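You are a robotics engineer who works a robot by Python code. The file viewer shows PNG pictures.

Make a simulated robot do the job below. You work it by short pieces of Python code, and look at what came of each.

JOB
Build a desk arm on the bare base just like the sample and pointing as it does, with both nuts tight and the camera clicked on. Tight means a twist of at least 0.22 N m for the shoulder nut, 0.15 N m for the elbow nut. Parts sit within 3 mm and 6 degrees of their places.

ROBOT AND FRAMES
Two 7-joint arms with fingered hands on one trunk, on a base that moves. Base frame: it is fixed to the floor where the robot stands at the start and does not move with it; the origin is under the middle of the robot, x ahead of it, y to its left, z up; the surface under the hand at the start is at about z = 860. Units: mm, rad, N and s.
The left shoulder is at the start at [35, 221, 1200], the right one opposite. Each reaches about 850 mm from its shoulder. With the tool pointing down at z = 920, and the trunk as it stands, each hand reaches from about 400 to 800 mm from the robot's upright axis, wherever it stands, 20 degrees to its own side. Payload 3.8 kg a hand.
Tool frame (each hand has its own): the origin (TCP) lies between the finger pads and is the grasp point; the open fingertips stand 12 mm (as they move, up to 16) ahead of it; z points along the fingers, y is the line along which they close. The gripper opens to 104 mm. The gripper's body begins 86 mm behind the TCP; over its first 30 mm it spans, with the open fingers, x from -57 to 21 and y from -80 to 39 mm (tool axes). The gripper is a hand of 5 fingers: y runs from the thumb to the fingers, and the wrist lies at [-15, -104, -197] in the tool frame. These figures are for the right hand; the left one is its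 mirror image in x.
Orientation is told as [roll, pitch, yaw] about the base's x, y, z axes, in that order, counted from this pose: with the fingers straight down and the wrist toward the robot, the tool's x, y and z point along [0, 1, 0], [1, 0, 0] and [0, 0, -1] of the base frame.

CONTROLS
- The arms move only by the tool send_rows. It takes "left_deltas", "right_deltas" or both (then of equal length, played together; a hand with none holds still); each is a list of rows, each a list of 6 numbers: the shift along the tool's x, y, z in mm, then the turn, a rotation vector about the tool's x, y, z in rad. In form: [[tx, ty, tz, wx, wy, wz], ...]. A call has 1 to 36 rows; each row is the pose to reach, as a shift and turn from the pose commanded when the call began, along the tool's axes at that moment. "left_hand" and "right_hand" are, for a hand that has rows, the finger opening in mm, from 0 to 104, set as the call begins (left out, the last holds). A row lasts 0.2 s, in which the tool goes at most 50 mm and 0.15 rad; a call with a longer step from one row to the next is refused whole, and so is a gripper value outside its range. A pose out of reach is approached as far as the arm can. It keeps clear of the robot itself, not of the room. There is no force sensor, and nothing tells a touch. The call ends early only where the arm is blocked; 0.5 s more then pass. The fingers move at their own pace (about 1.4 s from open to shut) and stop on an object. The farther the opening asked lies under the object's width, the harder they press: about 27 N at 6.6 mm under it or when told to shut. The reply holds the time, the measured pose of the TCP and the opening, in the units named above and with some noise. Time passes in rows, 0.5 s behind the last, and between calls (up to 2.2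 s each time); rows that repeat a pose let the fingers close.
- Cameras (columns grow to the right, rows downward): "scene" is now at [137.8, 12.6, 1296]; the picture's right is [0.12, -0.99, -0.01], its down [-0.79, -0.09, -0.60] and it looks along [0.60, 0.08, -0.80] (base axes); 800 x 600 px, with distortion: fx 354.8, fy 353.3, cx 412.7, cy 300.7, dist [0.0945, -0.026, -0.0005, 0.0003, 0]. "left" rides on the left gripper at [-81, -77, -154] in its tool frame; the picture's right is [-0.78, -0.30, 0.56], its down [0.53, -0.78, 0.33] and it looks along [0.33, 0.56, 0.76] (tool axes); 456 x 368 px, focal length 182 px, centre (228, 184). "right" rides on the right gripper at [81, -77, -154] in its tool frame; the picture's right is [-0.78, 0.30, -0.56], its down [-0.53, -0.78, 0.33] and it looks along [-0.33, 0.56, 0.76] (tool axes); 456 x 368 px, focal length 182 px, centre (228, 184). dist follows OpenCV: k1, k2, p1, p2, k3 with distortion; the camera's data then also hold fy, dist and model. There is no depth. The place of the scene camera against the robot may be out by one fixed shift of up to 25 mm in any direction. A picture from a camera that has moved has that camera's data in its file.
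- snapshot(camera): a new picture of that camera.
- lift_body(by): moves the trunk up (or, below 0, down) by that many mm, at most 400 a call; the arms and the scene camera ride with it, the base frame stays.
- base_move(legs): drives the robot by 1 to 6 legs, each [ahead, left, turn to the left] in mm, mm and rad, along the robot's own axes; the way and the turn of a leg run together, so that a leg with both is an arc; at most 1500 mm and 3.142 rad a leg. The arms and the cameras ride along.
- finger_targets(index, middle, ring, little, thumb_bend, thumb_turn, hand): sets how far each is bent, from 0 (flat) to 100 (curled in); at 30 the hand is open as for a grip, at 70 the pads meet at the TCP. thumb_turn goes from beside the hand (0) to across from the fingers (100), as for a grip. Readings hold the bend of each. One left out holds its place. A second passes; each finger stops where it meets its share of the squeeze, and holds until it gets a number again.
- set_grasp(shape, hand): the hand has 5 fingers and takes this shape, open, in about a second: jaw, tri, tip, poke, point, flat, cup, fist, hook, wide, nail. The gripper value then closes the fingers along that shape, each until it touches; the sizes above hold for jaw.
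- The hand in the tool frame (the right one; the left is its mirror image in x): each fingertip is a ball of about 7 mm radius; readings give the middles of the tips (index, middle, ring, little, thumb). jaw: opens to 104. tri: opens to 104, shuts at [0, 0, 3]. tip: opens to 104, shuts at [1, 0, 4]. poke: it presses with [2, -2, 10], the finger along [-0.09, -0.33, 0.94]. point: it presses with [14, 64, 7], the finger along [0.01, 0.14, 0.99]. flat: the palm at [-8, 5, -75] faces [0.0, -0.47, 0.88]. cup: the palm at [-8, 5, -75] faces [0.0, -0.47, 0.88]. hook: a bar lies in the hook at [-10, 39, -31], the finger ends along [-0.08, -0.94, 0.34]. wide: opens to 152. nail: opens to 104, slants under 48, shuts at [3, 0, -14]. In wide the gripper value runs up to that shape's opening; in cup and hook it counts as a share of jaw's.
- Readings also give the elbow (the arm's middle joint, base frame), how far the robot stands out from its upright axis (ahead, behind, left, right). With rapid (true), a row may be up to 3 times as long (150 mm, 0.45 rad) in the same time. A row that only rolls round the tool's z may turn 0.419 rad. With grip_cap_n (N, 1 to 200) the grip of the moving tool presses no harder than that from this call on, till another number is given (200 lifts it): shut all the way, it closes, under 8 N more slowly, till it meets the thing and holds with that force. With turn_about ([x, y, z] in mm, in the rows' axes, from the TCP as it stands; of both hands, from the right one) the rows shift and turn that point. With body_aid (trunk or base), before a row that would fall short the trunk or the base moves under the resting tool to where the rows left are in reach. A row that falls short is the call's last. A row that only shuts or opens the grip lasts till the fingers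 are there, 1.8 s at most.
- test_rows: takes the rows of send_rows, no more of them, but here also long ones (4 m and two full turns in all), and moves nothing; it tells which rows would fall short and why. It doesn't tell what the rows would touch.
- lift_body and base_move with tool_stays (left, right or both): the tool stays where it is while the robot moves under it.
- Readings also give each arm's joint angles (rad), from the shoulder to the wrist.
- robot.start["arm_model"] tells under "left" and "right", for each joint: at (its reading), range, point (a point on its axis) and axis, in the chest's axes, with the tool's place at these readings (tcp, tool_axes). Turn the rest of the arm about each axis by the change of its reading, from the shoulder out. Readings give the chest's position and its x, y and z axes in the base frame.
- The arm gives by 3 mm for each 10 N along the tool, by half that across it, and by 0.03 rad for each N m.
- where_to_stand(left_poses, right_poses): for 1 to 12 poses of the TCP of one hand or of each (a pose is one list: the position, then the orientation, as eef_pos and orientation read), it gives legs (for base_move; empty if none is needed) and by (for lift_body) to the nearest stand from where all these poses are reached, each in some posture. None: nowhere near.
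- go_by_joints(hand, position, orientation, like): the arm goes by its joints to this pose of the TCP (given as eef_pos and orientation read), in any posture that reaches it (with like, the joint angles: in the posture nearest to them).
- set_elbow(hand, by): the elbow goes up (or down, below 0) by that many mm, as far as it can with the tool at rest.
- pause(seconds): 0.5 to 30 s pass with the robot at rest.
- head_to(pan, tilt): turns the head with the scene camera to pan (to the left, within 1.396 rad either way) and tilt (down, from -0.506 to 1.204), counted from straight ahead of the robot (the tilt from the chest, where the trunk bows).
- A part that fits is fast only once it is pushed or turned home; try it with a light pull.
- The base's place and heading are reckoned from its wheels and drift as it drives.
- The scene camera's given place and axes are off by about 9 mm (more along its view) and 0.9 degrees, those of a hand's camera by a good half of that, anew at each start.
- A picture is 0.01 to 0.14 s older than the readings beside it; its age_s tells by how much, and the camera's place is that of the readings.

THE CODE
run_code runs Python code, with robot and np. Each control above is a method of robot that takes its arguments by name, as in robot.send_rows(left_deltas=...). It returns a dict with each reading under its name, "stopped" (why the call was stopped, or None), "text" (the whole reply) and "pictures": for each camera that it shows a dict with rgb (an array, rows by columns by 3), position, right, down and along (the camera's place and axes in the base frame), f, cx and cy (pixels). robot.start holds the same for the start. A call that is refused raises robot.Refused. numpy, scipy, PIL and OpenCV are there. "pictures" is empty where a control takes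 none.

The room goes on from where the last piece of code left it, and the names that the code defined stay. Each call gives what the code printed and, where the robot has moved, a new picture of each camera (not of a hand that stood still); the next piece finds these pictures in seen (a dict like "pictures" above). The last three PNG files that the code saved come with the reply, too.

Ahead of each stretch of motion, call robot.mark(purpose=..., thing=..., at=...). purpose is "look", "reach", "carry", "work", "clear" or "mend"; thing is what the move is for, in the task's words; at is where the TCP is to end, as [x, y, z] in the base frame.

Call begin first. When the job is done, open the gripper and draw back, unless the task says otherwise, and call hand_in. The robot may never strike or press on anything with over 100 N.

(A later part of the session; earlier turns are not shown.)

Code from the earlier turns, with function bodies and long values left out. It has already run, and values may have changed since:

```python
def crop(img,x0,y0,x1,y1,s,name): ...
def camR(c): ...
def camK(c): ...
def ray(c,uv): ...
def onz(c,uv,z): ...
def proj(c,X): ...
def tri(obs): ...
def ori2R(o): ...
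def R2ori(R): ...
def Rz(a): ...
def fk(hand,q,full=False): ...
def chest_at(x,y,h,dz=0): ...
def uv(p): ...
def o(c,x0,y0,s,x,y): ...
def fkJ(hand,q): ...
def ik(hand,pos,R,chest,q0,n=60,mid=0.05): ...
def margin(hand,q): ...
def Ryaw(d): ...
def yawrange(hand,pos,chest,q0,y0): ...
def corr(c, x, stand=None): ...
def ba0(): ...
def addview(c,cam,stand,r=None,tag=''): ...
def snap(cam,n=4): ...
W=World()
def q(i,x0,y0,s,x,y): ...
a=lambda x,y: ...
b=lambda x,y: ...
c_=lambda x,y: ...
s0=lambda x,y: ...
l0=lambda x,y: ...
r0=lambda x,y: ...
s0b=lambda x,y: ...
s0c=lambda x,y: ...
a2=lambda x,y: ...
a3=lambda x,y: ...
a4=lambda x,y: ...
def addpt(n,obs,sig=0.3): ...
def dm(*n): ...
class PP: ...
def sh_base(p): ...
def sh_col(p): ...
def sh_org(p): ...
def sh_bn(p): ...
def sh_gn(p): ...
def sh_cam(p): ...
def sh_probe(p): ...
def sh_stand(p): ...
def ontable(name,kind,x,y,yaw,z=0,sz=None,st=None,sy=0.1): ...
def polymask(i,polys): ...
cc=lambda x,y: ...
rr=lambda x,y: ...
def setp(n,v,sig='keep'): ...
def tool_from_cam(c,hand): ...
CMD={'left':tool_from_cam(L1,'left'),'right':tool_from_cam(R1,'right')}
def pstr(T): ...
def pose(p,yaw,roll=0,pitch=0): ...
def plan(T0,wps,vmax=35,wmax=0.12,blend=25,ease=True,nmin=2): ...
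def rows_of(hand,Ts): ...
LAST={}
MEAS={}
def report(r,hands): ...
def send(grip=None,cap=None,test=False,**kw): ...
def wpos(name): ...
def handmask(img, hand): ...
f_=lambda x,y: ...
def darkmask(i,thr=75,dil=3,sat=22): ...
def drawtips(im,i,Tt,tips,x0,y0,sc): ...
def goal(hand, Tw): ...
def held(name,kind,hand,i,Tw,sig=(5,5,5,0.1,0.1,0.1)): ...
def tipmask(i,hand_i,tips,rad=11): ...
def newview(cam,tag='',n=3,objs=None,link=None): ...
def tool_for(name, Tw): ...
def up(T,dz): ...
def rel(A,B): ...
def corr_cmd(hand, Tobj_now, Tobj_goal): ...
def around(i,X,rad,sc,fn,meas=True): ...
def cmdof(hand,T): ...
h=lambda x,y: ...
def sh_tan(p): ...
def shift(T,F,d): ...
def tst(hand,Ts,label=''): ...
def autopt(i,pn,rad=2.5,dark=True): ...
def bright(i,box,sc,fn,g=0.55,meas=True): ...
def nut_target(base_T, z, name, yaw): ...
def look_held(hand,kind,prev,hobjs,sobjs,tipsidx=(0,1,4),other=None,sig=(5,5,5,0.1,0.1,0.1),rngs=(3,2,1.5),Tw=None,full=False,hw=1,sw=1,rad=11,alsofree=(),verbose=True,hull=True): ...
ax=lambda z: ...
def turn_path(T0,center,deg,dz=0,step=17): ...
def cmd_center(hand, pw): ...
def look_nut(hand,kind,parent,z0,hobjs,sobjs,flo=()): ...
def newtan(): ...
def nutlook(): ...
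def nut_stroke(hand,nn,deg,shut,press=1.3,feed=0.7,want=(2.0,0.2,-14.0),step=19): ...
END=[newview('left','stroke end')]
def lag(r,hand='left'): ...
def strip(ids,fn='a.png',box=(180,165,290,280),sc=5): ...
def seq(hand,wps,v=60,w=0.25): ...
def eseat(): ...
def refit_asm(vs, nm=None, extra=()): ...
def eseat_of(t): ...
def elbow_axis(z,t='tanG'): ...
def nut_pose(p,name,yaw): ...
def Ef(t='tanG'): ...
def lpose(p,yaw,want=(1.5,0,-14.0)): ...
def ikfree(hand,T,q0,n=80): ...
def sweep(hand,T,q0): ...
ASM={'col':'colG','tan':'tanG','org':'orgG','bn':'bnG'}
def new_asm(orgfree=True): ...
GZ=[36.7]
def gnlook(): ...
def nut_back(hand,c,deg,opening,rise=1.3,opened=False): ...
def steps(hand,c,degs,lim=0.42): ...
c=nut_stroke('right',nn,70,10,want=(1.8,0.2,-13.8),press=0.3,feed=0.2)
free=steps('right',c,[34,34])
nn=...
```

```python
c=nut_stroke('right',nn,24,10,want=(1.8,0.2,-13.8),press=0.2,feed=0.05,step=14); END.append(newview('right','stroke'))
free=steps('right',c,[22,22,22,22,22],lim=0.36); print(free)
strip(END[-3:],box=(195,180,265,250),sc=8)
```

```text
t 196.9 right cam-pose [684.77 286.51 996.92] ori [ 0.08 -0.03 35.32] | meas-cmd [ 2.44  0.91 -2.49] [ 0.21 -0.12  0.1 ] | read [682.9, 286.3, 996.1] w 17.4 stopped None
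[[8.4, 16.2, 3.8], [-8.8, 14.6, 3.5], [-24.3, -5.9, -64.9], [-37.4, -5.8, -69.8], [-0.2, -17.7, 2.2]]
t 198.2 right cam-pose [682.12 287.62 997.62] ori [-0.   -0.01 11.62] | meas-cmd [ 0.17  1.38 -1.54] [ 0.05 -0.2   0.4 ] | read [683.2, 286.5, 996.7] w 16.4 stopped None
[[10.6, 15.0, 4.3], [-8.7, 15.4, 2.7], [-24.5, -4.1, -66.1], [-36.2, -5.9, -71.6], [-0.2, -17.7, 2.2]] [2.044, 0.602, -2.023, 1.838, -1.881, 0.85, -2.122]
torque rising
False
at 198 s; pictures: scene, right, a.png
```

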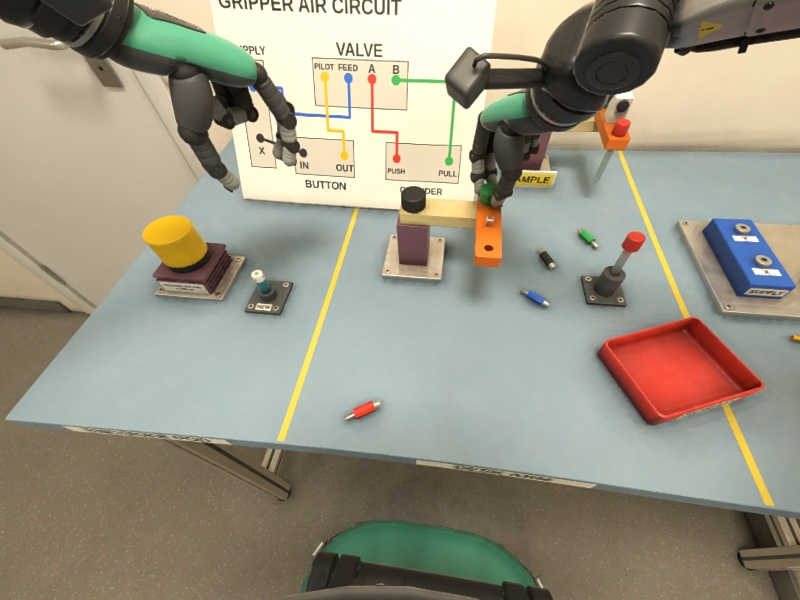

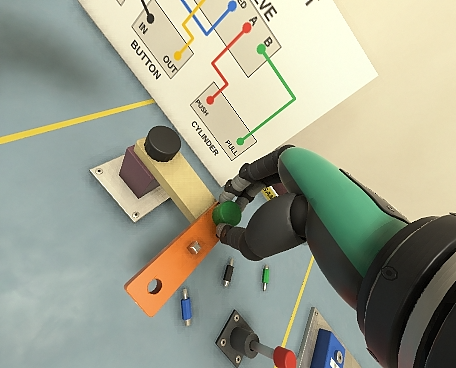

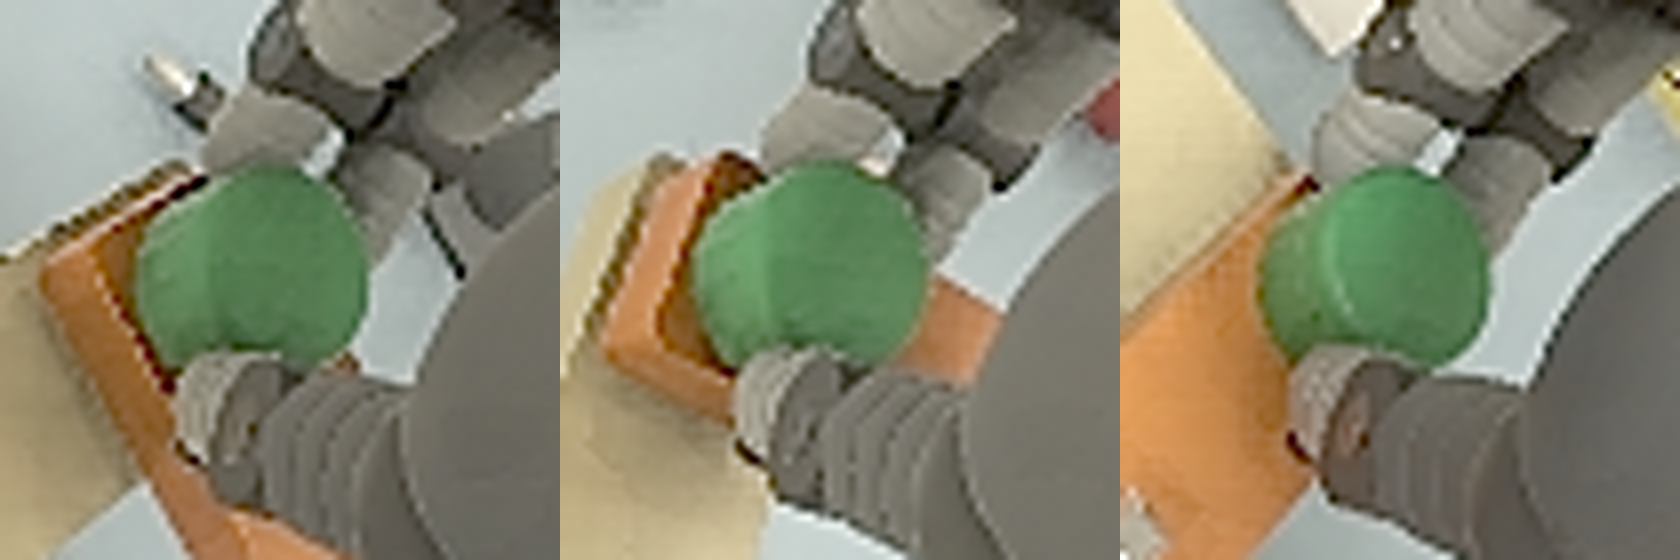

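```python
import inspect
print(c, pstr(CMD['right']), pstr(MEAS['right']))
print(LAST['r']['text'])
```

```text
[683.63 286.84 985.61] [681.94 286.24 999.16] ori [-0.01  0.19 11.23] [682.12 287.62 997.62] ori [-0.   -0.01 11.62]
time_s: 198.2
left_eef_pos: [657.1, 552.1, 1063.0]
left_orientation: [0.001, -0.003, -0.787]
left_gripper_width: 50.0
left_shape: tri
left_bend: [51.0, 51.0, 95.0, 96.0, 50.0, 100.0]
left_fingertips: [[-9.1, 31.8, 3.9], [9.1, 31.9, 4.4], [25.0, -7.7, -55.9], [35.5, -6.9, -62.4], [-1.2, -33.3, 2.5]]
left_joint angles: [2.056, 1.347, -1.799, 2.135, 1.593, -1.021, 0.22]
left_elbow: [383.3, 889.6, 1229.3]
right_eef_pos: [683.2, 286.5, 996.7]
right_orientation: [0.0, 0.0, 0.201]
right_gripper_width: 16.4
right_shape: tri
right_bend: [63.0, 64.0, 100.0, 100.0, 62.0, 100.0]
right_fingertips: [[10.6, 15.0, 4.3], [-8.7, 15.4, 2.7], [-24.5, -4.1, -66.1], [-36.2, -5.9, -71.6], [-0.2, -17.7, 2.2]]
right_joint angles: [2.044, 0.602, -2.023, 1.838, -1.881, 0.85, -2.122]
right_elbow: [371.0, 12.3, 1284.4]
right joints allow a turn about the tool's z of: [2.618, -0.349]
trunk travel left (down, up): [-275.0, 181.0]
robot x, y, heading: [170.4, 424.3, -0.189]
stands out: [588.0, 364.0, 569.0, 438.0]
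chest position: [165.2, 424.2, 1200.7]
chest axes: [[0.9776, -0.1904, -0.0899], [0.1911, 0.9816, -0.0003], [0.0883, -0.0168, 0.9959]]
head pan, tilt: [0.12, 0.838]
at 198 s; pictures: none, as the robot has not moved
```

```python
robot.mark(purpose='work',thing='elbow nut (green)',at=[682,287,997])
r=send(right=turn_path(CMD['right'],c,-16,0,step=8))
print('lag',lag(r,'right'),r['right_fingertips'],r['right_gripper_width'],r['right_orientation'],np.degrees(r['right_orientation'][2]),pstr(CMD['right']))
```

```text
t 199.7 right cam-pose [682.7  288.02 997.75] ori [-0.23  0.05 -4.89] | meas-cmd [ 0.85  1.29 -1.41] [-0.22 -0.12 -0.12] | read [684.1, 286.1, 998.1] w 16.2 stopped None
lag -0.11810728509366608 [[10.6, 15.0, 4.3], [-8.7, 15.4, 2.7], [-24.5, -4.1, -66.1], [-36.2, -5.9, -71.6], [-0.2, -17.7, 2.2]] 16.2 [-0.007, 0.0, -0.086] -4.927437038125079 [681.85 286.73 999.16] ori [-0.01  0.19 -4.77]
at 200 s; pictures: scene, right
```

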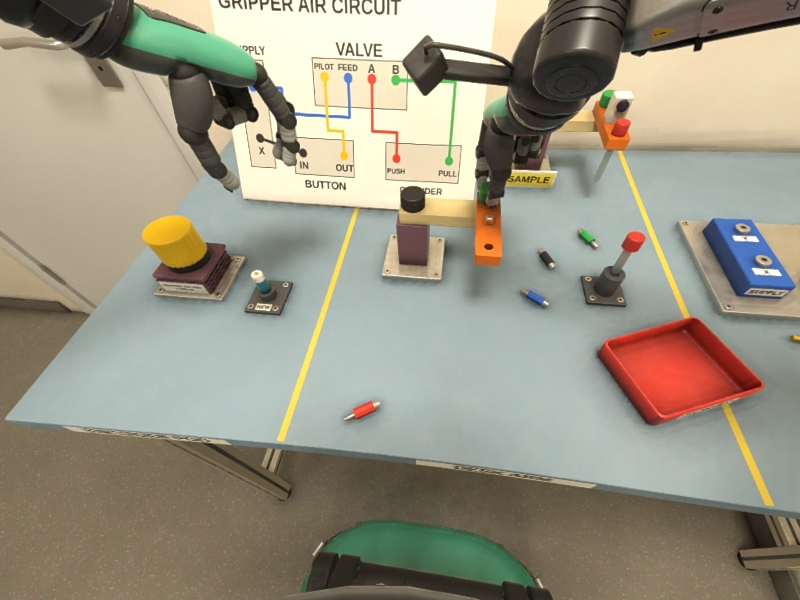

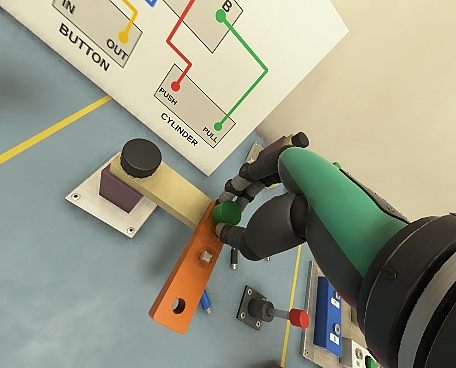

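```python
r=send(right=turn_path(CMD['right'],c,-24,0,step=12))
print('lag',lag(r,'right'),r['right_fingertips'],r['right_gripper_width'],r['right_orientation'],np.degrees(r['right_orientation'][2]),pstr(CMD['right']))
```

```text
t 200.7 right cam-pose [682.96 288.92 997.68] ori [ -0.1    0.05 -29.13] | meas-cmd [ 1.01  1.45 -1.48] [-0.15 -0.08 -0.36] | read [683.3, 287.4, 999.3] w 16.1 stopped None
lag -0.35804854322440927 [[9.0, 15.7, 4.2], [-8.4, 15.0, 4.1], [-24.5, -4.1, -66.1], [-36.2, -5.9, -71.6], [-1.3, -17.4, 1.9]] 16.1 [0.0, 0.0, -0.508] -29.10625599264582 [681.96 287.46 999.16] ori [ -0.01   0.19 -28.77]
at 201 s; pictures: scene, right
```

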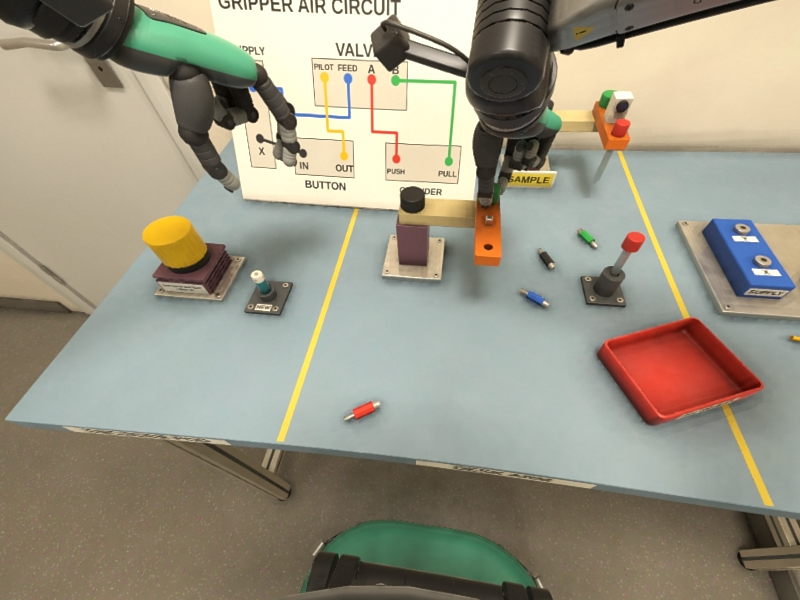

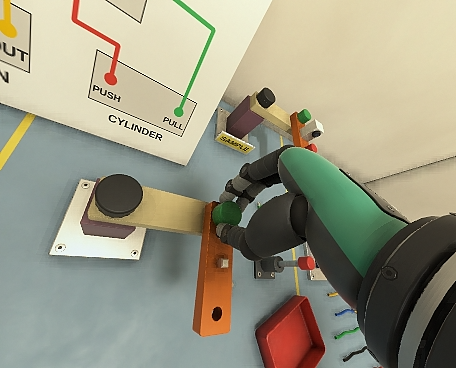

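```python
print(GZ)
r=send(right=turn_path(CMD['right'],c,-30,0,step=15))
print('lag',lag(r,'right'),r['right_fingertips'],r['right_gripper_width'],r['right_orientation'],np.degrees(r['right_orientation'][2]),pstr(CMD['right']))
```

```text
[36.7, np.float64(36.99021718615531), np.float64(36.6784930865695), np.float64(36.346709740218834), np.float64(36.00316001292573), np.float64(35.66505482003856), np.float64(35.308237647515405), np.float64(34.80169906984261)]
t 201.6 right cam-pose [683.11 289.24 999.53] ori [ -0.3    0.   -58.72] | meas-cmd [0.61 1.03 0.37] [-0.31  0.15  0.06] | read [684.5, 288.6, 997.7] w 16.4 stopped None
lag 0.05917727930208489 [[8.8, 14.5, 3.8], [-8.4, 15.0, 4.1], [-24.5, -4.1, -66.1], [-36.2, -5.9, -71.6], [-1.3, -17.4, 1.9]] 16.4 [-0.005, 0.0, -1.026] -58.78546978042247 [682.49 288.22 999.16] ori [ -0.01   0.19 -58.77]
at 202 s; pictures: scene, right
```

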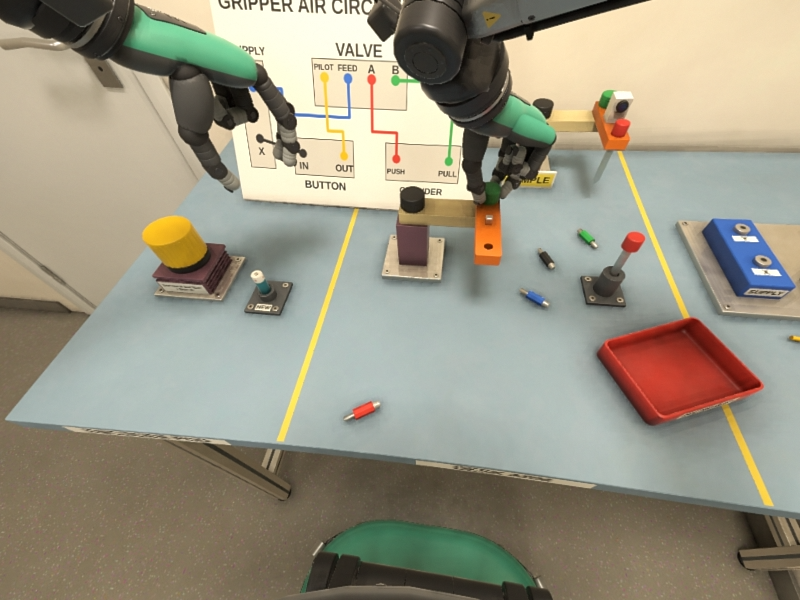

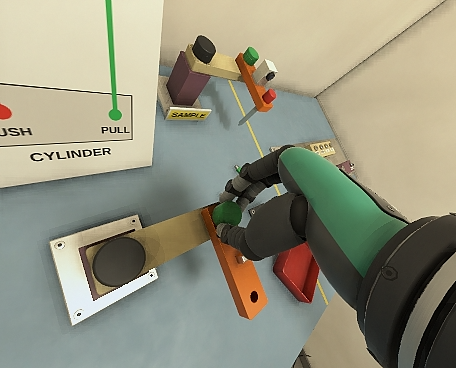

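```python
for d in (22,22):
    r=send(right=turn_path(CMD['right'],c,-d,0,step=11))
    L=lag(r,'right'); print('lag',L,r['right_fingertips'],r['right_gripper_width'],np.degrees(r['right_orientation'][2]),pstr(CMD['right']))
    if L>0.35: break
```

```text
t 202.6 right cam-pose [684.73 287.87 998.92] ori [ -0.1   -0.06 -80.95] | meas-cmd [ 1.64 -0.67 -0.24] [-0.27  0.04 -0.17] | read [683.8, 287.8, 999.3] w 16.2 stopped None
lag -0.1720201576421787 [[8.8, 14.5, 3.8], [-8.4, 15.0, 4.1], [-24.5, -4.1, -66.1], [-36.2, -5.9, -71.6], [-1.3, -17.4, 1.9]] 16.2 -80.90164067247224 [683.09 288.54 999.16] ori [ -0.01   0.19 -80.77]
t 203.6 right cam-pose [684.21 290.33 997.7 ] ori [  -0.29   -0.14 -102.87] | meas-cmd [ 0.44  1.71 -1.46] [-0.26  0.34 -0.09] | read [684.3, 287.9, 999.3] w 15.6 stopped None
lag -0.0948788251821508 [[8.8, 14.5, 3.8], [-8.4, 15.0, 4.1], [-24.5, -4.1, -66.1], [-36.2, -5.9, -71.6], [-1.3, -17.4, 1.9]] 15.6 -102.78862844646969 [683.77 288.62 999.16] ori [  -0.01    0.19 -102.77]
at 204 s; pictures: scene, right
```

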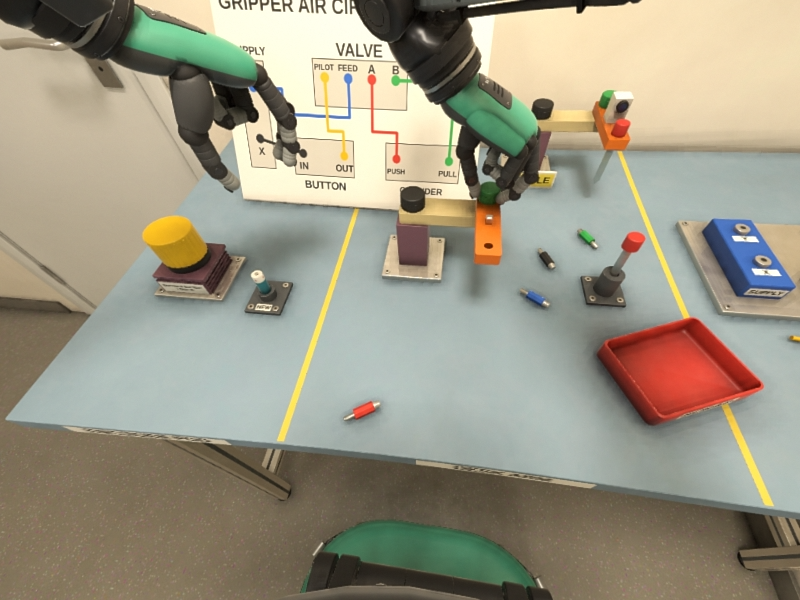

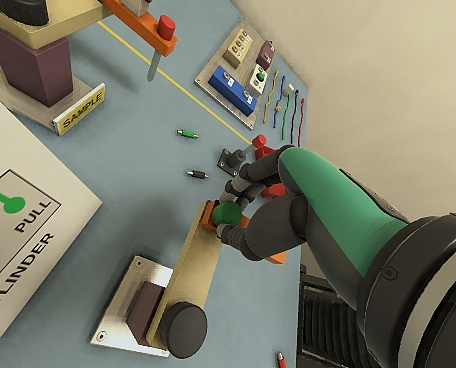

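```python
nut_back('right',c,138,38,rise=0.4)
nn,vs=gnlook()
print(GZ); print(pstr(W.objT(nn)), pstr(MEAS['right']), pstr(CMD['right']))
print({k:round(v,2) for k,v in W.p.items() if k.startswith('sgn') or k.startswith('sorg') or k.startswith(ASM['org'])})
```

```text
t 205.9 right cam-pose [683.94 289.3  998.55] ori [  -0.18    0.08 -102.85] | meas-cmd [ 0.17  0.68 -0.61] [-0.07  0.19 -0.07] | read [685.1, 287.8, 998.8] w 36.9 stopped None
t 208.0 right cam-pose [683.54 286.05 998.63] ori [-0.08 -0.02 35.43] | meas-cmd [ 1.2   0.44 -0.93] [ 0.07 -0.21  0.2 ] | read [684.3, 286.6, 998.6] w 36.9 stopped None
gnP_53. x=99.85(0.16) y=0.13(0.24) z=34.57(0.31) a=-0.03(0.45) b=-0.25(0.49) c=0.00(0.00)
colA52. x=0.18(0.17) y=0.17(0.14) z=10.45(0.15) a=0.00(0.09) b=0.20(0.10) c=0.82(0.12)
orgA52. x=100.07(0.14) y=-0.05(0.16) z=18.90(0.42) a=-0.17(0.29) b=-0.48(0.46) c=-90.21(0.13)
nut in hand d [  0.58   0.86 -15.29] rot [   0.37   -0.18 -135.57]
[36.7, np.float64(36.99021718615531), np.float64(36.6784930865695), np.float64(36.346709740218834), np.float64(36.00316001292573), np.float64(35.66505482003856), np.float64(35.308237647515405), np.float64(34.80169906984261), np.float64(34.5709310579632)]
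[683.81 287.26 983.52] ori [-179.8    -0.27  -10.11] [683.83 286.22 998.81] ori [-0.03 -0.02 35.45] [682.33 285.61 999.56] ori [-0.01  0.19 35.23]
{'sorg.x': 100.0, 'sorg.y': 0.0, 'sorg.z': np.float64(18.28), 'sorg.a': 0.0, 'sorg.b': 0.0, 'sorg.c': np.float64(-1.57), 'sgn.x': 0.0, 'sgn.y': 0.0, 'sgn.z': np.float64(16.37), 'sgn.a': 0.0, 'sgn.b': 0.0, 'sgn.c': 0.0, 'orgA52.x': np.float64(100.07), 'orgA52.y': np.float64(-0.05), 'orgA52.z': np.float64(18.9), 'orgA52.a': np.float64(-0.0), 'orgA52.b': np.float64(-0.01), 'orgA52.c': np.float64(-1.57)}
at 208 s; pictures: scene, right
```

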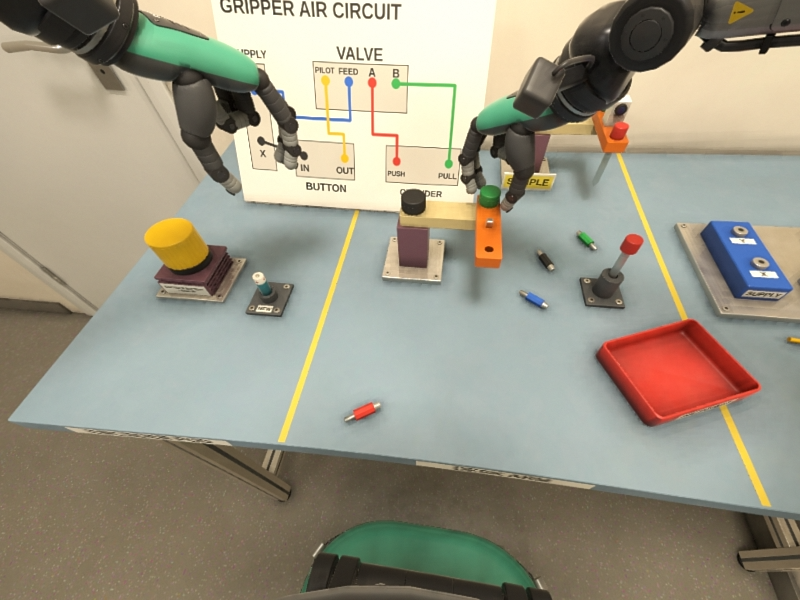

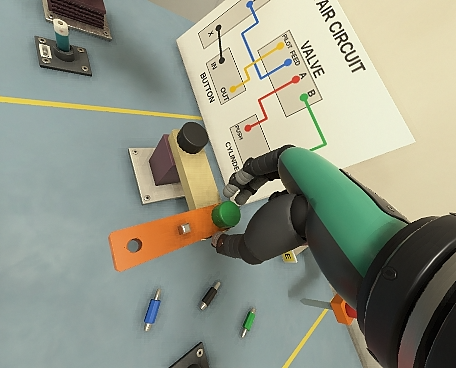

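```python
hand='right'
Th=mul(MEAS[hand],(W.RDT,np.zeros(3))); pn=W.objT(nn)[1]; want=np.array((1.6,0.25,-14.8))
d=pn-(Th[0]@want+Th[1]); print(d)
T0=(CMD[hand][0],CMD[hand][1]+d); c=T0[1]+Th[0]@want
r=send(right=[T0]*4,grip={'right':10}); print(r['right_fingertips'],lag(r,'right'))
tx0=r['right_fingertips'][4][0]
tot=0
for d in (26,26,26,26,26):
    r=send(right=turn_path(CMD['right'],c,-d,-0.07,step=13)); tot+=d
    L=lag(r,'right'); print(tot,'lag',round(L,2),r['right_fingertips'],r['right_gripper_width'],round(np.degrees(r['right_orientation'][2]),2),pstr(CMD['right']))
    if L>0.3 or r['right_fingertips'][4][0]<tx0-2.4: break
```

```text
[-1.19 -0.09 -0.5 ]
t 209.2 right cam-pose [683.43 285.56 998.2 ] ori [ 0.04 -0.04 35.24] | meas-cmd [ 2.29  0.05 -0.86] [ 0.17 -0.16  0.01] | read [683.2, 284.9, 998.1] w 17.4 stopped None
[[9.5, 18.4, 3.7], [-8.7, 16.2, 3.0], [-25.1, -6.9, -58.7], [-36.5, -7.2, -66.4], [-0.4, -15.9, 2.4]] 0.014492234224523372
t 210.3 right cam-pose [681.39 287.03 998.03] ori [-0.15  0.14  9.2 ] | meas-cmd [ 0.62  0.89 -0.96] [-0.13 -0.08 -0.02] | read [682.5, 286.2, 997.9] w 15.6 stopped None
26 lag -0.02 [[9.3, 16.9, 4.0], [-8.7, 16.2, 3.0], [-25.3, -4.8, -64.7], [-36.5, -4.8, -70.2], [-2.7, -15.9, 3.4]] 15.6 9.28 [680.77 286.14 998.99] ori [-0.01  0.19  9.23]
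t 211.4 right cam-pose [680.84 287.46 998.18] ori [  0.19   0.26 -16.67] | meas-cmd [ 0.14  0.59 -0.74] [0.22 0.01 0.11] | read [679.7, 287.2, 997.1] w 14.8 stopped None
52 lag 0.11 [[9.3, 16.9, 4.0], [-7.5, 16.6, 4.1], [-24.4, -4.1, -66.2], [-36.5, -4.8, -70.2], [-2.7, -15.9, 3.4]] 14.8 -16.62 [680.71 286.87 998.92] ori [ -0.01   0.19 -16.77]
t 212.5 right cam-pose [682.8 288.8 998. ] ori [  0.37   0.2  -42.15] | meas-cmd [ 1.83  1.25 -0.85] [ 0.29 -0.25  0.62] | read [682.2, 287.5, 997.3] w 15.1 stopped None
78 lag 0.62 [[8.4, 15.5, 3.8], [-8.1, 15.8, 3.2], [-24.4, -4.1, -66.2], [-36.5, -4.8, -70.2], [-1.7, -16.7, 2.7]] 15.1 -42.17 [680.97 287.55 998.85] ori [ -0.01   0.19 -42.77]
at 212 s; pictures: scene, right
```

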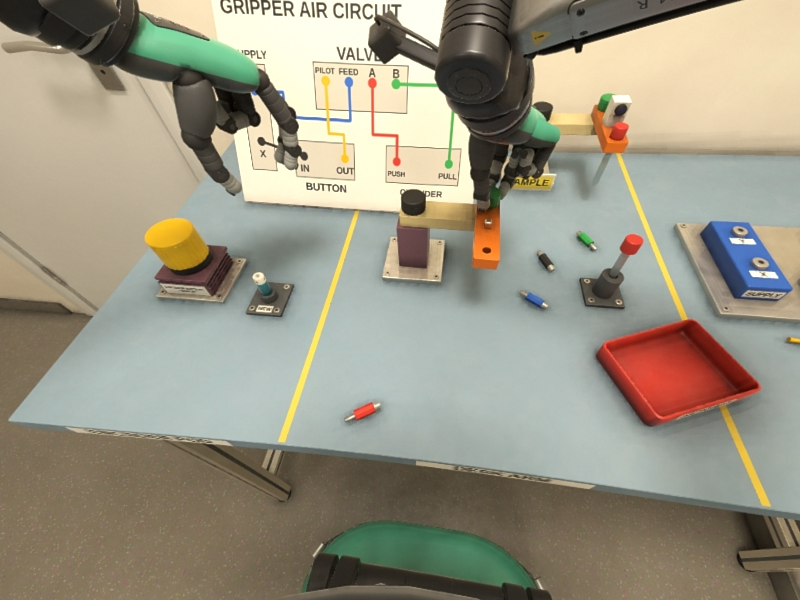

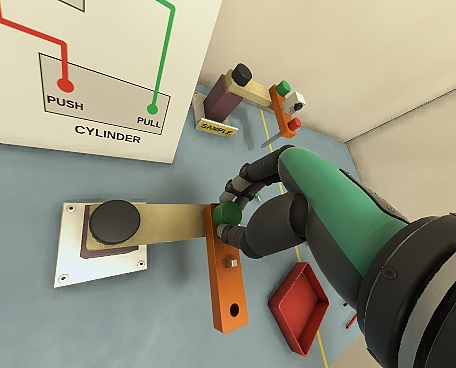

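```python
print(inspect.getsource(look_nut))
def asmlook(hands=('right','left'),extra=None,verbose=False):
    ob,flo=new_asm()
    r=LAST['r']; vs=[]; link={}
    for h in hands:
        i=newview(h,'asm',objs=dict(ob,**(extra or {}))); vs.append(i); link[h]=i
    iS=newview('scene','asm',objs=dict(ob,stand=1,probe0=1,**(extra or {})),link=link); vs.append(iS)
    for h in hands:
        tips=[r[h+'_fingertips'][k] for k in (0,1,4)]
        for i in vs:
            m=tipmask(i,link[h],tips,12)
            W.views[i]['mask']=m if W.views[i].get('mask') is None else (W.views[i]['mask']|m)
    gs=[W.views[i]['g']+'.' for i in vs]+flo
    W.fit(vs,rngs=(4,3,2,1.5),solveviews=vs,free=lambda n:any(n.startswith(g) for g in gs),verbose=verbose)
    W.show(*flo)
    for h in hands: MEAS[h]=W.toolT(link[h])
    return vs
vs=asmlook()
print(pstr(W.objT(ASM['org'])),pstr(W.objT(ASM['tan'])),pstr(MEAS['right']),pstr(CMD['right']))
print(pstr(W.objT('sorg')))
```

```text
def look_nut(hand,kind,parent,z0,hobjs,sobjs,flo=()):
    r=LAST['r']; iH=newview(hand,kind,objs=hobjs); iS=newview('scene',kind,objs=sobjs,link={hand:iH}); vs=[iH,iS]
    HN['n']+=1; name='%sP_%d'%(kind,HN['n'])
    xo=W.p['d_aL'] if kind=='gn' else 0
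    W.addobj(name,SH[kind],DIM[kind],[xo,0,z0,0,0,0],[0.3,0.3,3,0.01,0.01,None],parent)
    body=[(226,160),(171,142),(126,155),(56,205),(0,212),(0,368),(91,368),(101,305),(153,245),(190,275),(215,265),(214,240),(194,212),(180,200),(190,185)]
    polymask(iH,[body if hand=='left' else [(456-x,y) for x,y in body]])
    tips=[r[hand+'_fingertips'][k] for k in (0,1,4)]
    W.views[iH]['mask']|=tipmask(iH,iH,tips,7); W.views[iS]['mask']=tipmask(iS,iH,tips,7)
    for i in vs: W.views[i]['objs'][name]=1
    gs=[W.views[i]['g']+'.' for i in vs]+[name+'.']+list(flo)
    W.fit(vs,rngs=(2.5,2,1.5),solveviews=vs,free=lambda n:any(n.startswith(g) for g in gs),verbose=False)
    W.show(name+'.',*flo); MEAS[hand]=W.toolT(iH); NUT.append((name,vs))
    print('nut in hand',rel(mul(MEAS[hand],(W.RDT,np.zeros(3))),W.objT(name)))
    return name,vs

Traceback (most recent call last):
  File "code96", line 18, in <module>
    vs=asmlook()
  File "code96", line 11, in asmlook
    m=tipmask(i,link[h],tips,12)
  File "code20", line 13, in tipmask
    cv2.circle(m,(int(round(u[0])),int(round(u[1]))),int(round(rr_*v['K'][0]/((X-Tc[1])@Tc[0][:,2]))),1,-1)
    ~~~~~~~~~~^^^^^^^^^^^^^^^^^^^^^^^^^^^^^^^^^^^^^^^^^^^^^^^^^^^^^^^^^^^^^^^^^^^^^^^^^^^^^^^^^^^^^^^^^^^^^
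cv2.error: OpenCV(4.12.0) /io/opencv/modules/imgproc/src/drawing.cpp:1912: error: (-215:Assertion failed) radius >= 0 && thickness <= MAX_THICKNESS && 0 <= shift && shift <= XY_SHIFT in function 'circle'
at 212 s; pictures: none, as the robot has not moved
```

```python
def asmlook(hands=('right','left'),extra=None,verbose=False,rad=12,rngs=(4,3,2,1.5),alsofree=()):
    ob,flo=new_asm(); flo=list(flo)+list(alsofree)
    r=LAST['r']; vs=[]; link={}
    for h in hands:
        i=newview(h,'asm',objs=dict(ob,**(extra or {}))); vs.append(i); link[h]=i
    iS=newview('scene','asm',objs=dict(ob,stand=1,probe0=1,**(extra or {})),link=link); vs.append(iS)
    for h in hands:
        tips=[r[h+'_fingertips'][k] for k in (0,1,4)]
        for i in vs:
            try: m=tipmask(i,link[h],tips,rad)
            except Exception as e: continue
            W.views[i]['mask']=m if W.views[i].get('mask') is None else (W.views[i]['mask']|m)
    gs=[W.views[i]['g']+'.' for i in vs]+flo
    W.fit(vs,rngs=rngs,solveviews=vs,free=lambda n:any(n.startswith(g) for g in gs),verbose=verbose)
    W.show(*flo)
    for h in hands: MEAS[h]=W.toolT(link[h])
    return vs
vs=asmlook()
print(pstr(W.objT(ASM['org'])),pstr(W.objT(ASM['tan'])),pstr(MEAS['right']),pstr(CMD['right']))
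print(pstr(W.objT('sorg')))
```

```text
colA55. x=-0.06(0.12) y=0.27(0.13) z=10.50(0.14) a=-0.02(0.08) b=0.21(0.09) c=-0.16(0.09)
orgA55. x=100.04(0.15) y=-0.01(0.14) z=18.96(0.32) a=-0.19(0.20) b=-0.25(0.28) c=-90.94(0.14)
[681.88 287.69 968.  ] ori [-179.89    0.17 -102.03] [701.25 385.98 949.78] ori [-179.58   -0.3   -11.09] [681.65 288.55 998.11] ori [  0.33   0.29 -42.28] [680.97 287.55 998.85] ori [ -0.01   0.19 -42.77]
[900.22  55.24 967.37] ori [-180.      0.   -100.43]
at 212 s; pictures: none, as the robot has not moved
```

```python
r=send(right=turn_path(CMD['right'],c,-10,0,step=5)); tot+=10
L=lag(r,'right'); print(tot,'lag',round(L,2),r['right_fingertips'],r['right_gripper_width'],round(np.degrees(r['right_orientation'][2]),2),pstr(CMD['right']),r['right_bend'])
vs=asmlook(); print('lag by fit',lag(r,'right'))
```

```text
t 213.5 right cam-pose [680.32 286.24 998.23] ori [ -0.23   0.22 -52.24] | meas-cmd [-0.82 -1.53 -0.63] [-0.11  0.19  0.53] | read [681.7, 287.3, 997.6] w 15.1 stopped None
88 lag 0.53 [[9.6, 17.2, 5.0], [-9.2, 14.1, 2.5], [-24.4, -4.1, -66.2], [-36.5, -4.8, -70.2], [-1.4, -16.0, 3.5]] 15.1 -52.25 [681.14 287.77 998.85] ori [ -0.01   0.19 -52.77] [61.0, 66.0, 100.0, 100.0, 64.0, 100.0]
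colA56. x=0.10(0.14) y=0.24(0.12) z=10.68(0.13) a=-0.31(0.08) b=0.38(0.09) c=0.53(0.08)
orgA56. x=99.97(0.16) y=0.12(0.12) z=19.09(0.31) a=-0.44(0.21) b=-0.13(0.30) c=-90.88(0.14)
lag by fit 0.4756115918989627
at 213 s; pictures: scene, right
```

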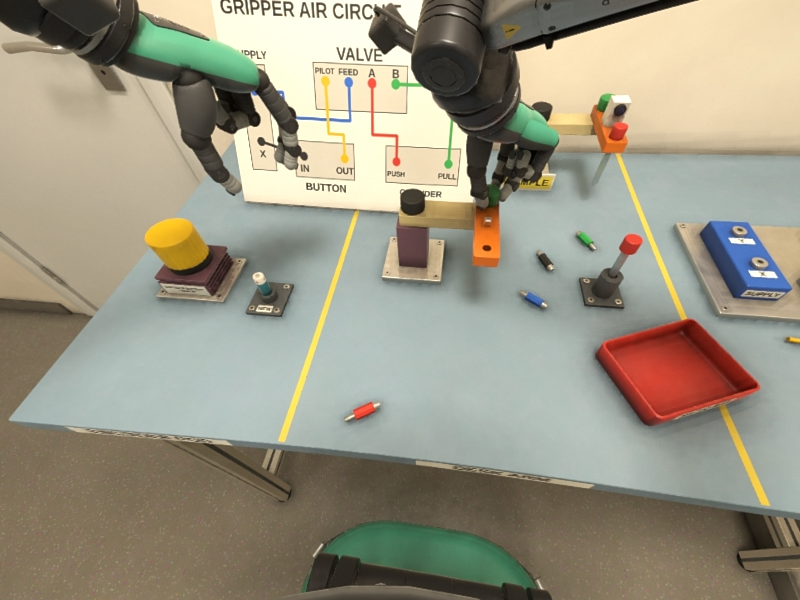

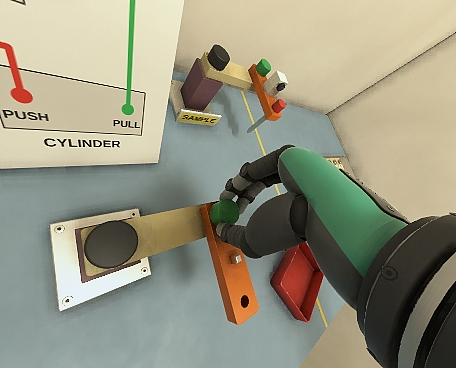

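```python
r=send(right=turn_path(CMD['right'],c,-9,0,step=5)); tot+=9
L=lag(r,'right'); print(tot,'lag',round(L,2),r['right_fingertips'],r['right_gripper_width'],round(np.degrees(r['right_orientation'][2]),2),pstr(CMD['right']),r['right_bend'])
vs=asmlook(); print('lag by fit',lag(r,'right'))
```

```text
t 214.6 right cam-pose [678.31 286.87 998.5 ] ori [ -0.28  -0.15 -61.61] | meas-cmd [-3.02 -1.07 -0.36] [-0.43  0.07  0.16] | read [680.1, 285.1, 998.0] w 15.2 stopped None
97 lag 0.16 [[7.8, 17.1, 3.6], [-8.2, 9.3, 1.6], [-24.4, -4.1, -66.2], [-36.5, -4.8, -70.2], [0.4, -14.9, 3.1]] 15.2 -61.59 [681.33 287.94 998.85] ori [ -0.01   0.19 -61.77] [61.0, 70.0, 100.0, 100.0, 64.0, 100.0]
colA57. x=0.06(0.14) y=0.26(0.12) z=10.75(0.13) a=-0.50(0.08) b=0.47(0.09) c=0.94(0.08)
orgA57. x=99.93(0.16) y=0.18(0.12) z=18.94(0.31) a=-0.50(0.21) b=-0.14(0.31) c=-90.74(0.14)
lag by fit 0.09970082374650201
at 215 s; pictures: scene, right
```

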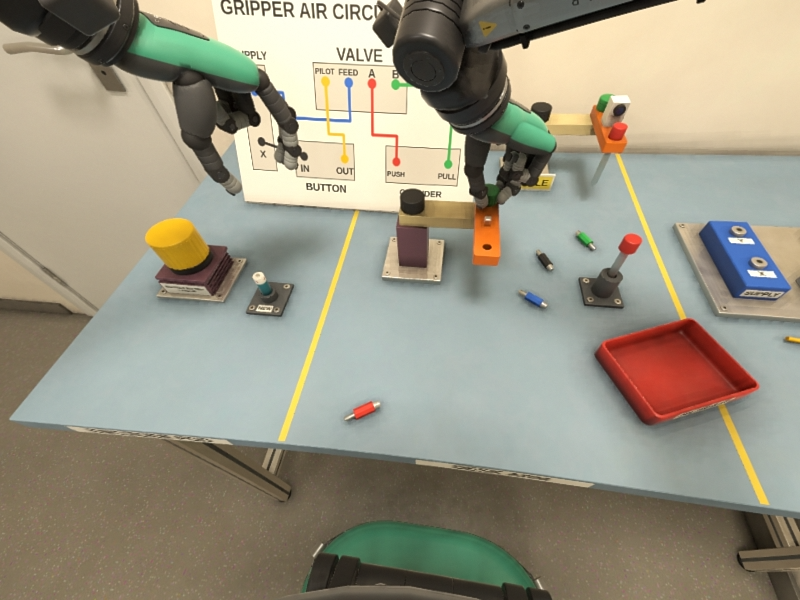

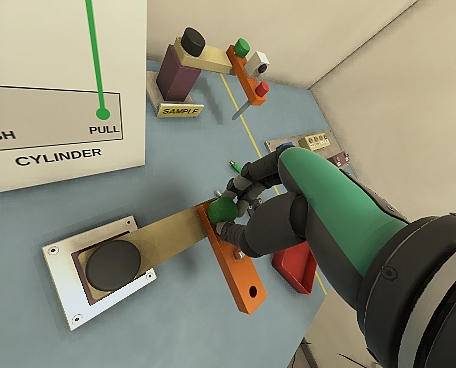

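```python
strip([137,142,145,148],'a.png',box=(195,175,265,260),sc=6)
around(149,W.objT(nn)[1]+[0,0,8],25,14,'b.png',meas=None)
```

```text
b.png (264, 46, 314, 96) 14
at 215 s; pictures: a.png, b.png
```

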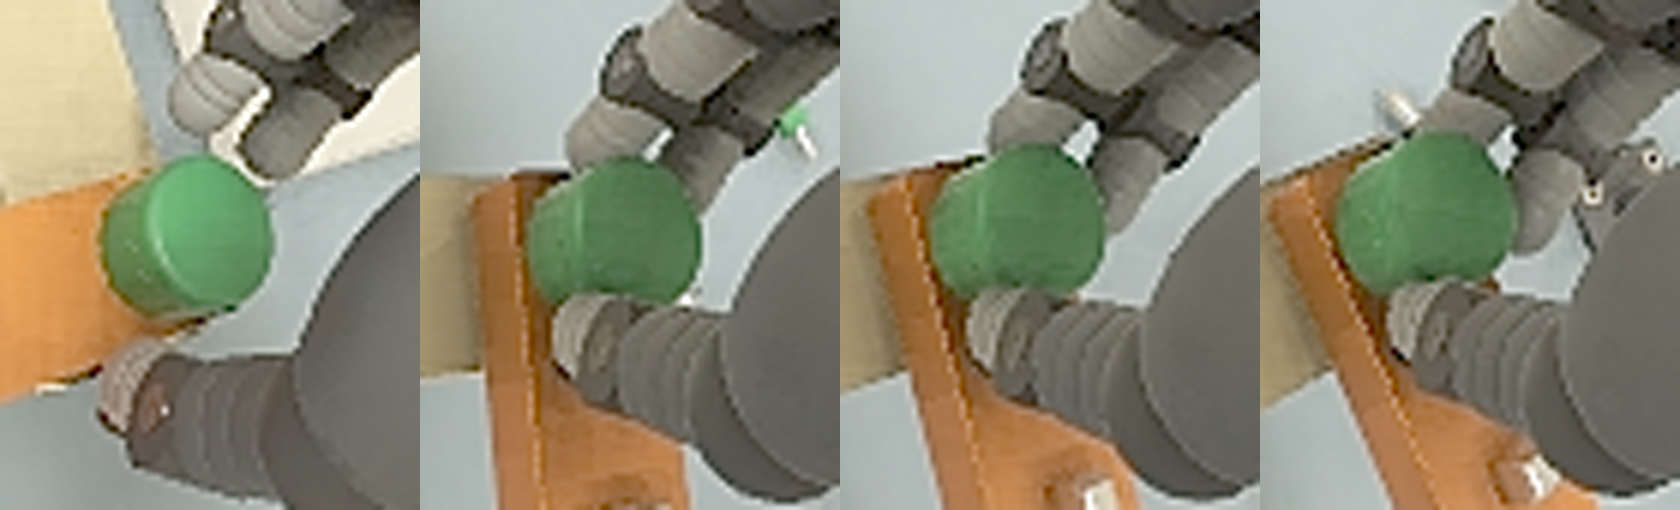

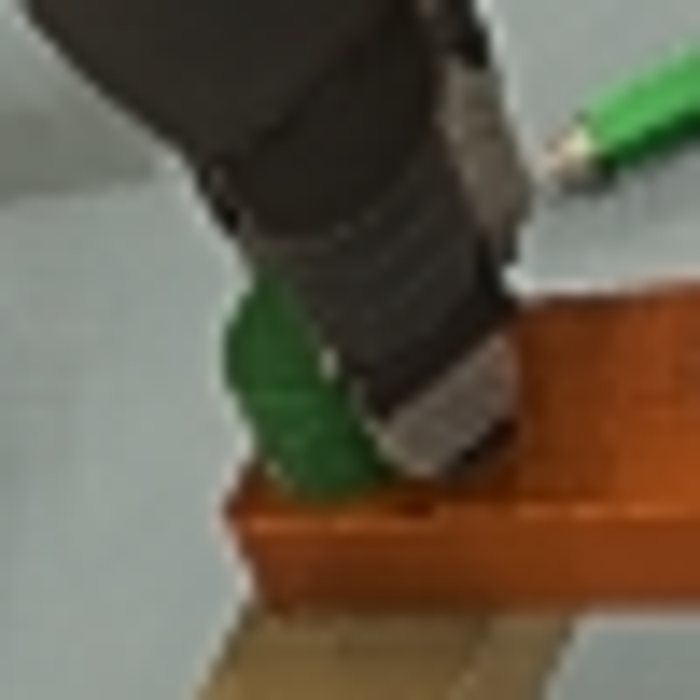

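```python
robot.mark(purpose='work',thing='elbow nut (green)',at=[682,287,998])
r=send(right=[CMD['right']]*2,grip={'right':33})
print('free lag',lag(r,'right'),r['right_fingertips'])
nn,vs=gnlook()
```

```text
t 216.3 right cam-pose [684.05 289.2  997.47] ori [ -0.09  -0.03 -61.64] | meas-cmd [ 2.71  1.26 -1.38] [-0.24 -0.04  0.13] | read [683.9, 287.8, 996.8] w 33.7 stopped None
free lag 0.13483652172781962 [[8.8, 24.6, 3.7], [-8.7, 23.6, 3.9], [-24.7, -7.5, -56.9], [-37.2, -8.4, -63.1], [-0.1, -25.4, 1.8]]
gnP_59. x=99.95(0.20) y=0.01(0.20) z=34.57(0.30) a=-0.04(0.53) b=0.04(0.54) c=0.00(0.00)
colA58. x=0.18(0.15) y=0.44(0.13) z=10.51(0.14) a=0.02(0.09) b=0.13(0.10) c=1.01(0.08)
orgA58. x=99.86(0.16) y=0.08(0.14) z=19.13(0.35) a=-0.26(0.23) b=-0.32(0.33) c=-90.50(0.14)
nut in hand d [  1.87   0.57 -14.74] rot [  0.73   0.35 -38.19]
at 216 s; pictures: scene, right
```

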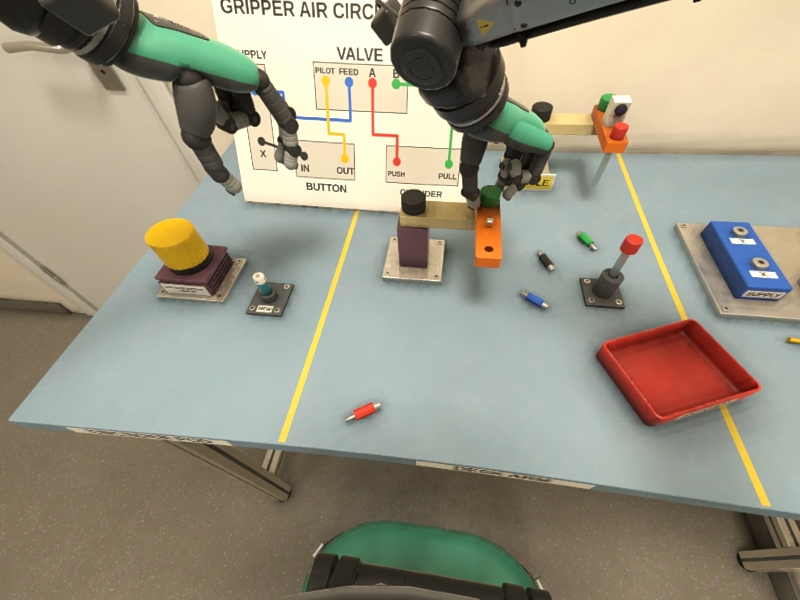

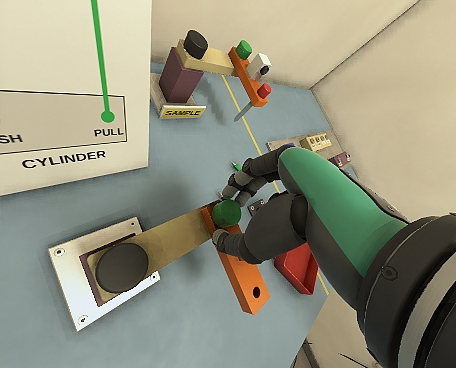

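```python
hand='right'
Th=mul(MEAS[hand],(W.RDT,np.zeros(3))); pn=W.objT(nn)[1]; want=np.array((-0.3,0.3,-14.8))
d=pn-(Th[0]@want+Th[1]); print(d)
T0=(CMD[hand][0],CMD[hand][1]+d); c=T0[1]+Th[0]@want
r=send(right=[T0]*4,grip={'right':10}); print('closed lag',round(lag(r,'right'),2),r['right_fingertips'],r['right_bend'])
for d in (4,3,3):
    r=send(right=turn_path(CMD['right'],c,-d,0,step=4))
    L=lag(r,'right'); print(d,'lag',round(L,2),r['right_fingertips'],r['right_gripper_width'],round(np.degrees(r['right_orientation'][2]),2),pstr(CMD['right']),r['right_bend'])
vs=asmlook(); print('lag by fit',lag(r,'right'))
```

```text
[ 1.27 -1.78  0.05]
t 217.6 right cam-pose [684.5  287.57 996.43] ori [ -0.05  -0.12 -61.51] | meas-cmd [ 1.89  1.42 -2.48] [-0.29 -0.12  0.26] | read [684.9, 288.0, 996.9] w 18.9 stopped None
closed lag 0.26 [[10.3, 15.5, 3.5], [-9.4, 15.3, 2.9], [-23.7, -7.0, -63.2], [-36.0, -6.1, -68.0], [-0.6, -16.9, 1.6]] [64.0, 65.0, 100.0, 100.0, 62.0, 100.0]
t 218.4 right cam-pose [683.03 287.57 995.47] ori [ -0.     0.32 -65.52] | meas-cmd [ 0.45  1.41 -3.43] [0.12 0.05 0.26] | read [684.4, 287.7, 996.9] w 18.1 stopped None
4 lag 0.26 [[9.1, 16.7, 2.4], [-10.5, 15.3, 3.3], [-25.2, -5.6, -65.1], [-36.8, -5.8, -69.9], [-1.1, -16.4, 2.3]] 18.1 -65.49 [682.57 286.16 998.91] ori [ -0.01   0.19 -65.77] [63.0, 65.0, 100.0, 100.0, 62.0, 100.0]
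t 219.1 right cam-pose [683.72 288.56 997.36] ori [ -0.23   0.2  -68.58] | meas-cmd [ 1.17  2.39 -1.55] [-0.07  0.21  0.19] | read [684.7, 288.0, 997.0] w 17.8 stopped None
3 lag 0.19 [[9.1, 16.7, 2.4], [-10.5, 15.3, 3.3], [-24.7, -4.2, -64.8], [-36.8, -5.8, -69.9], [-1.9, -17.3, 2.7]] 17.8 -68.47 [682.55 286.17 998.91] ori [ -0.01   0.19 -68.77] [63.0, 65.0, 100.0, 100.0, 62.0, 100.0]
t 219.7 right cam-pose [684.07 287.61 996.5 ] ori [ -0.08   0.24 -71.45] | meas-cmd [ 1.54  1.43 -2.41] [0.02 0.08 0.33] | read [684.7, 288.3, 997.3] w 17.7 stopped None
3 lag 0.33 [[9.1, 16.7, 2.4], [-9.2, 14.6, 3.4], [-24.7, -4.2, -64.8], [-36.8, -5.8, -69.9], [-3.5, -16.5, 1.8]] 17.7 -71.56 [682.53 286.17 998.91] ori [ -0.01   0.19 -71.77] [64.0, 64.0, 100.0, 100.0, 62.0, 100.0]
colA60. x=0.22(0.11) y=0.30(0.12) z=10.68(0.13) a=0.35(0.08) b=0.30(0.08) c=0.24(0.09)
orgA60. x=99.84(0.16) y=0.18(0.13) z=18.72(0.30) a=-0.62(0.20) b=-0.43(0.31) c=-90.68(0.15)
lag by fit 0.3688976435156297
at 220 s; pictures: scene, right
```

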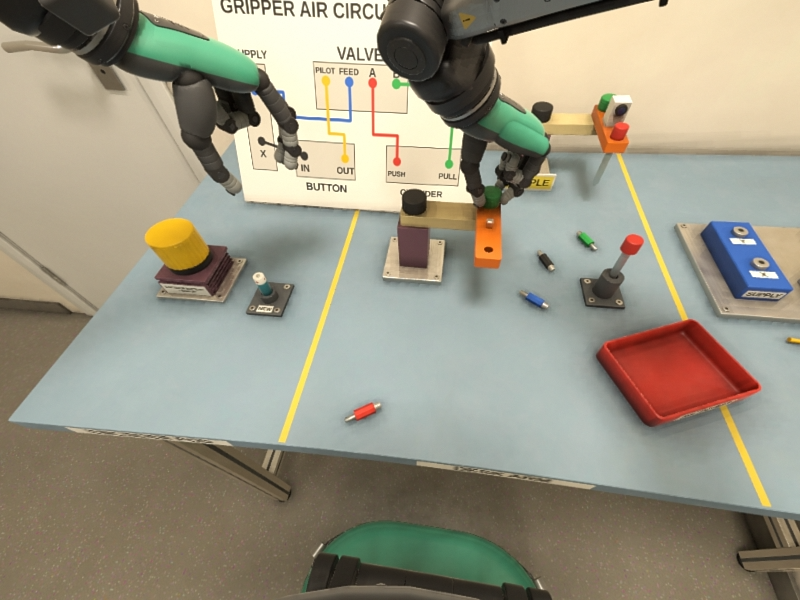

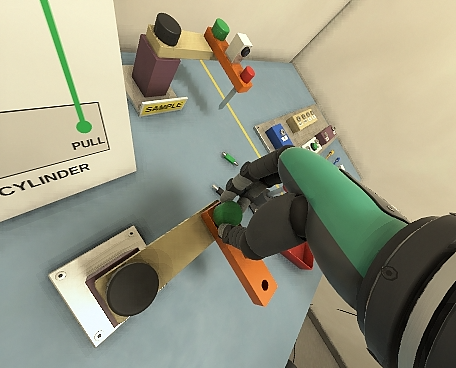

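```python
for d in (4,4):
    r=send(right=turn_path(CMD['right'],c,-d,0,step=4))
    L=lag(r,'right'); print(d,'lag',round(L,2),r['right_fingertips'],r['right_gripper_width'],round(np.degrees(r['right_orientation'][2]),2),pstr(CMD['right']),r['right_bend'])
    if r['right_fingertips'][4][0]<-6 or L>0.7: break
vs=asmlook(); print('lag by fit',lag(r,'right'))
```

```text
t 220.3 right cam-pose [682.99 287.14 997.08] ori [ -0.25  -0.01 -75.61] | meas-cmd [ 0.48  0.96 -1.83] [-0.26  0.18  0.17] | read [684.8, 287.7, 997.1] w 17.4 stopped None
4 lag 0.17 [[9.1, 16.7, 2.4], [-8.8, 15.9, 3.6], [-24.7, -4.2, -64.8], [-36.8, -5.8, -69.9], [-3.1, -15.8, 1.9]] 17.4 -75.63 [682.51 286.18 998.91] ori [ -0.01   0.19 -75.77] [64.0, 64.0, 100.0, 100.0, 62.0, 100.0]
t 220.9 right cam-pose [685.15 287.52 997.22] ori [ -0.23   0.01 -79.17] | meas-cmd [ 2.67  1.33 -1.69] [-0.22  0.18  0.61] | read [684.9, 287.8, 997.4] w 17.1 stopped None
4 lag 0.61 [[9.1, 16.7, 2.4], [-8.7, 16.2, 2.6], [-24.7, -4.2, -64.8], [-36.8, -5.8, -69.9], [-3.6, -15.5, 1.6]] 17.1 -79.24 [682.48 286.2  998.91] ori [ -0.01   0.19 -79.77] [64.0, 64.0, 100.0, 100.0, 62.0, 100.0]
colA61. x=0.16(0.14) y=0.33(0.11) z=10.62(0.13) a=0.23(0.07) b=0.48(0.08) c=0.52(0.08)
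orgA61. x=99.86(0.15) y=0.25(0.11) z=18.64(0.28) a=-0.45(0.19) b=-0.61(0.32) c=-90.52(0.13)
lag by fit 0.557106880480173
at 221 s; pictures: scene, right
```

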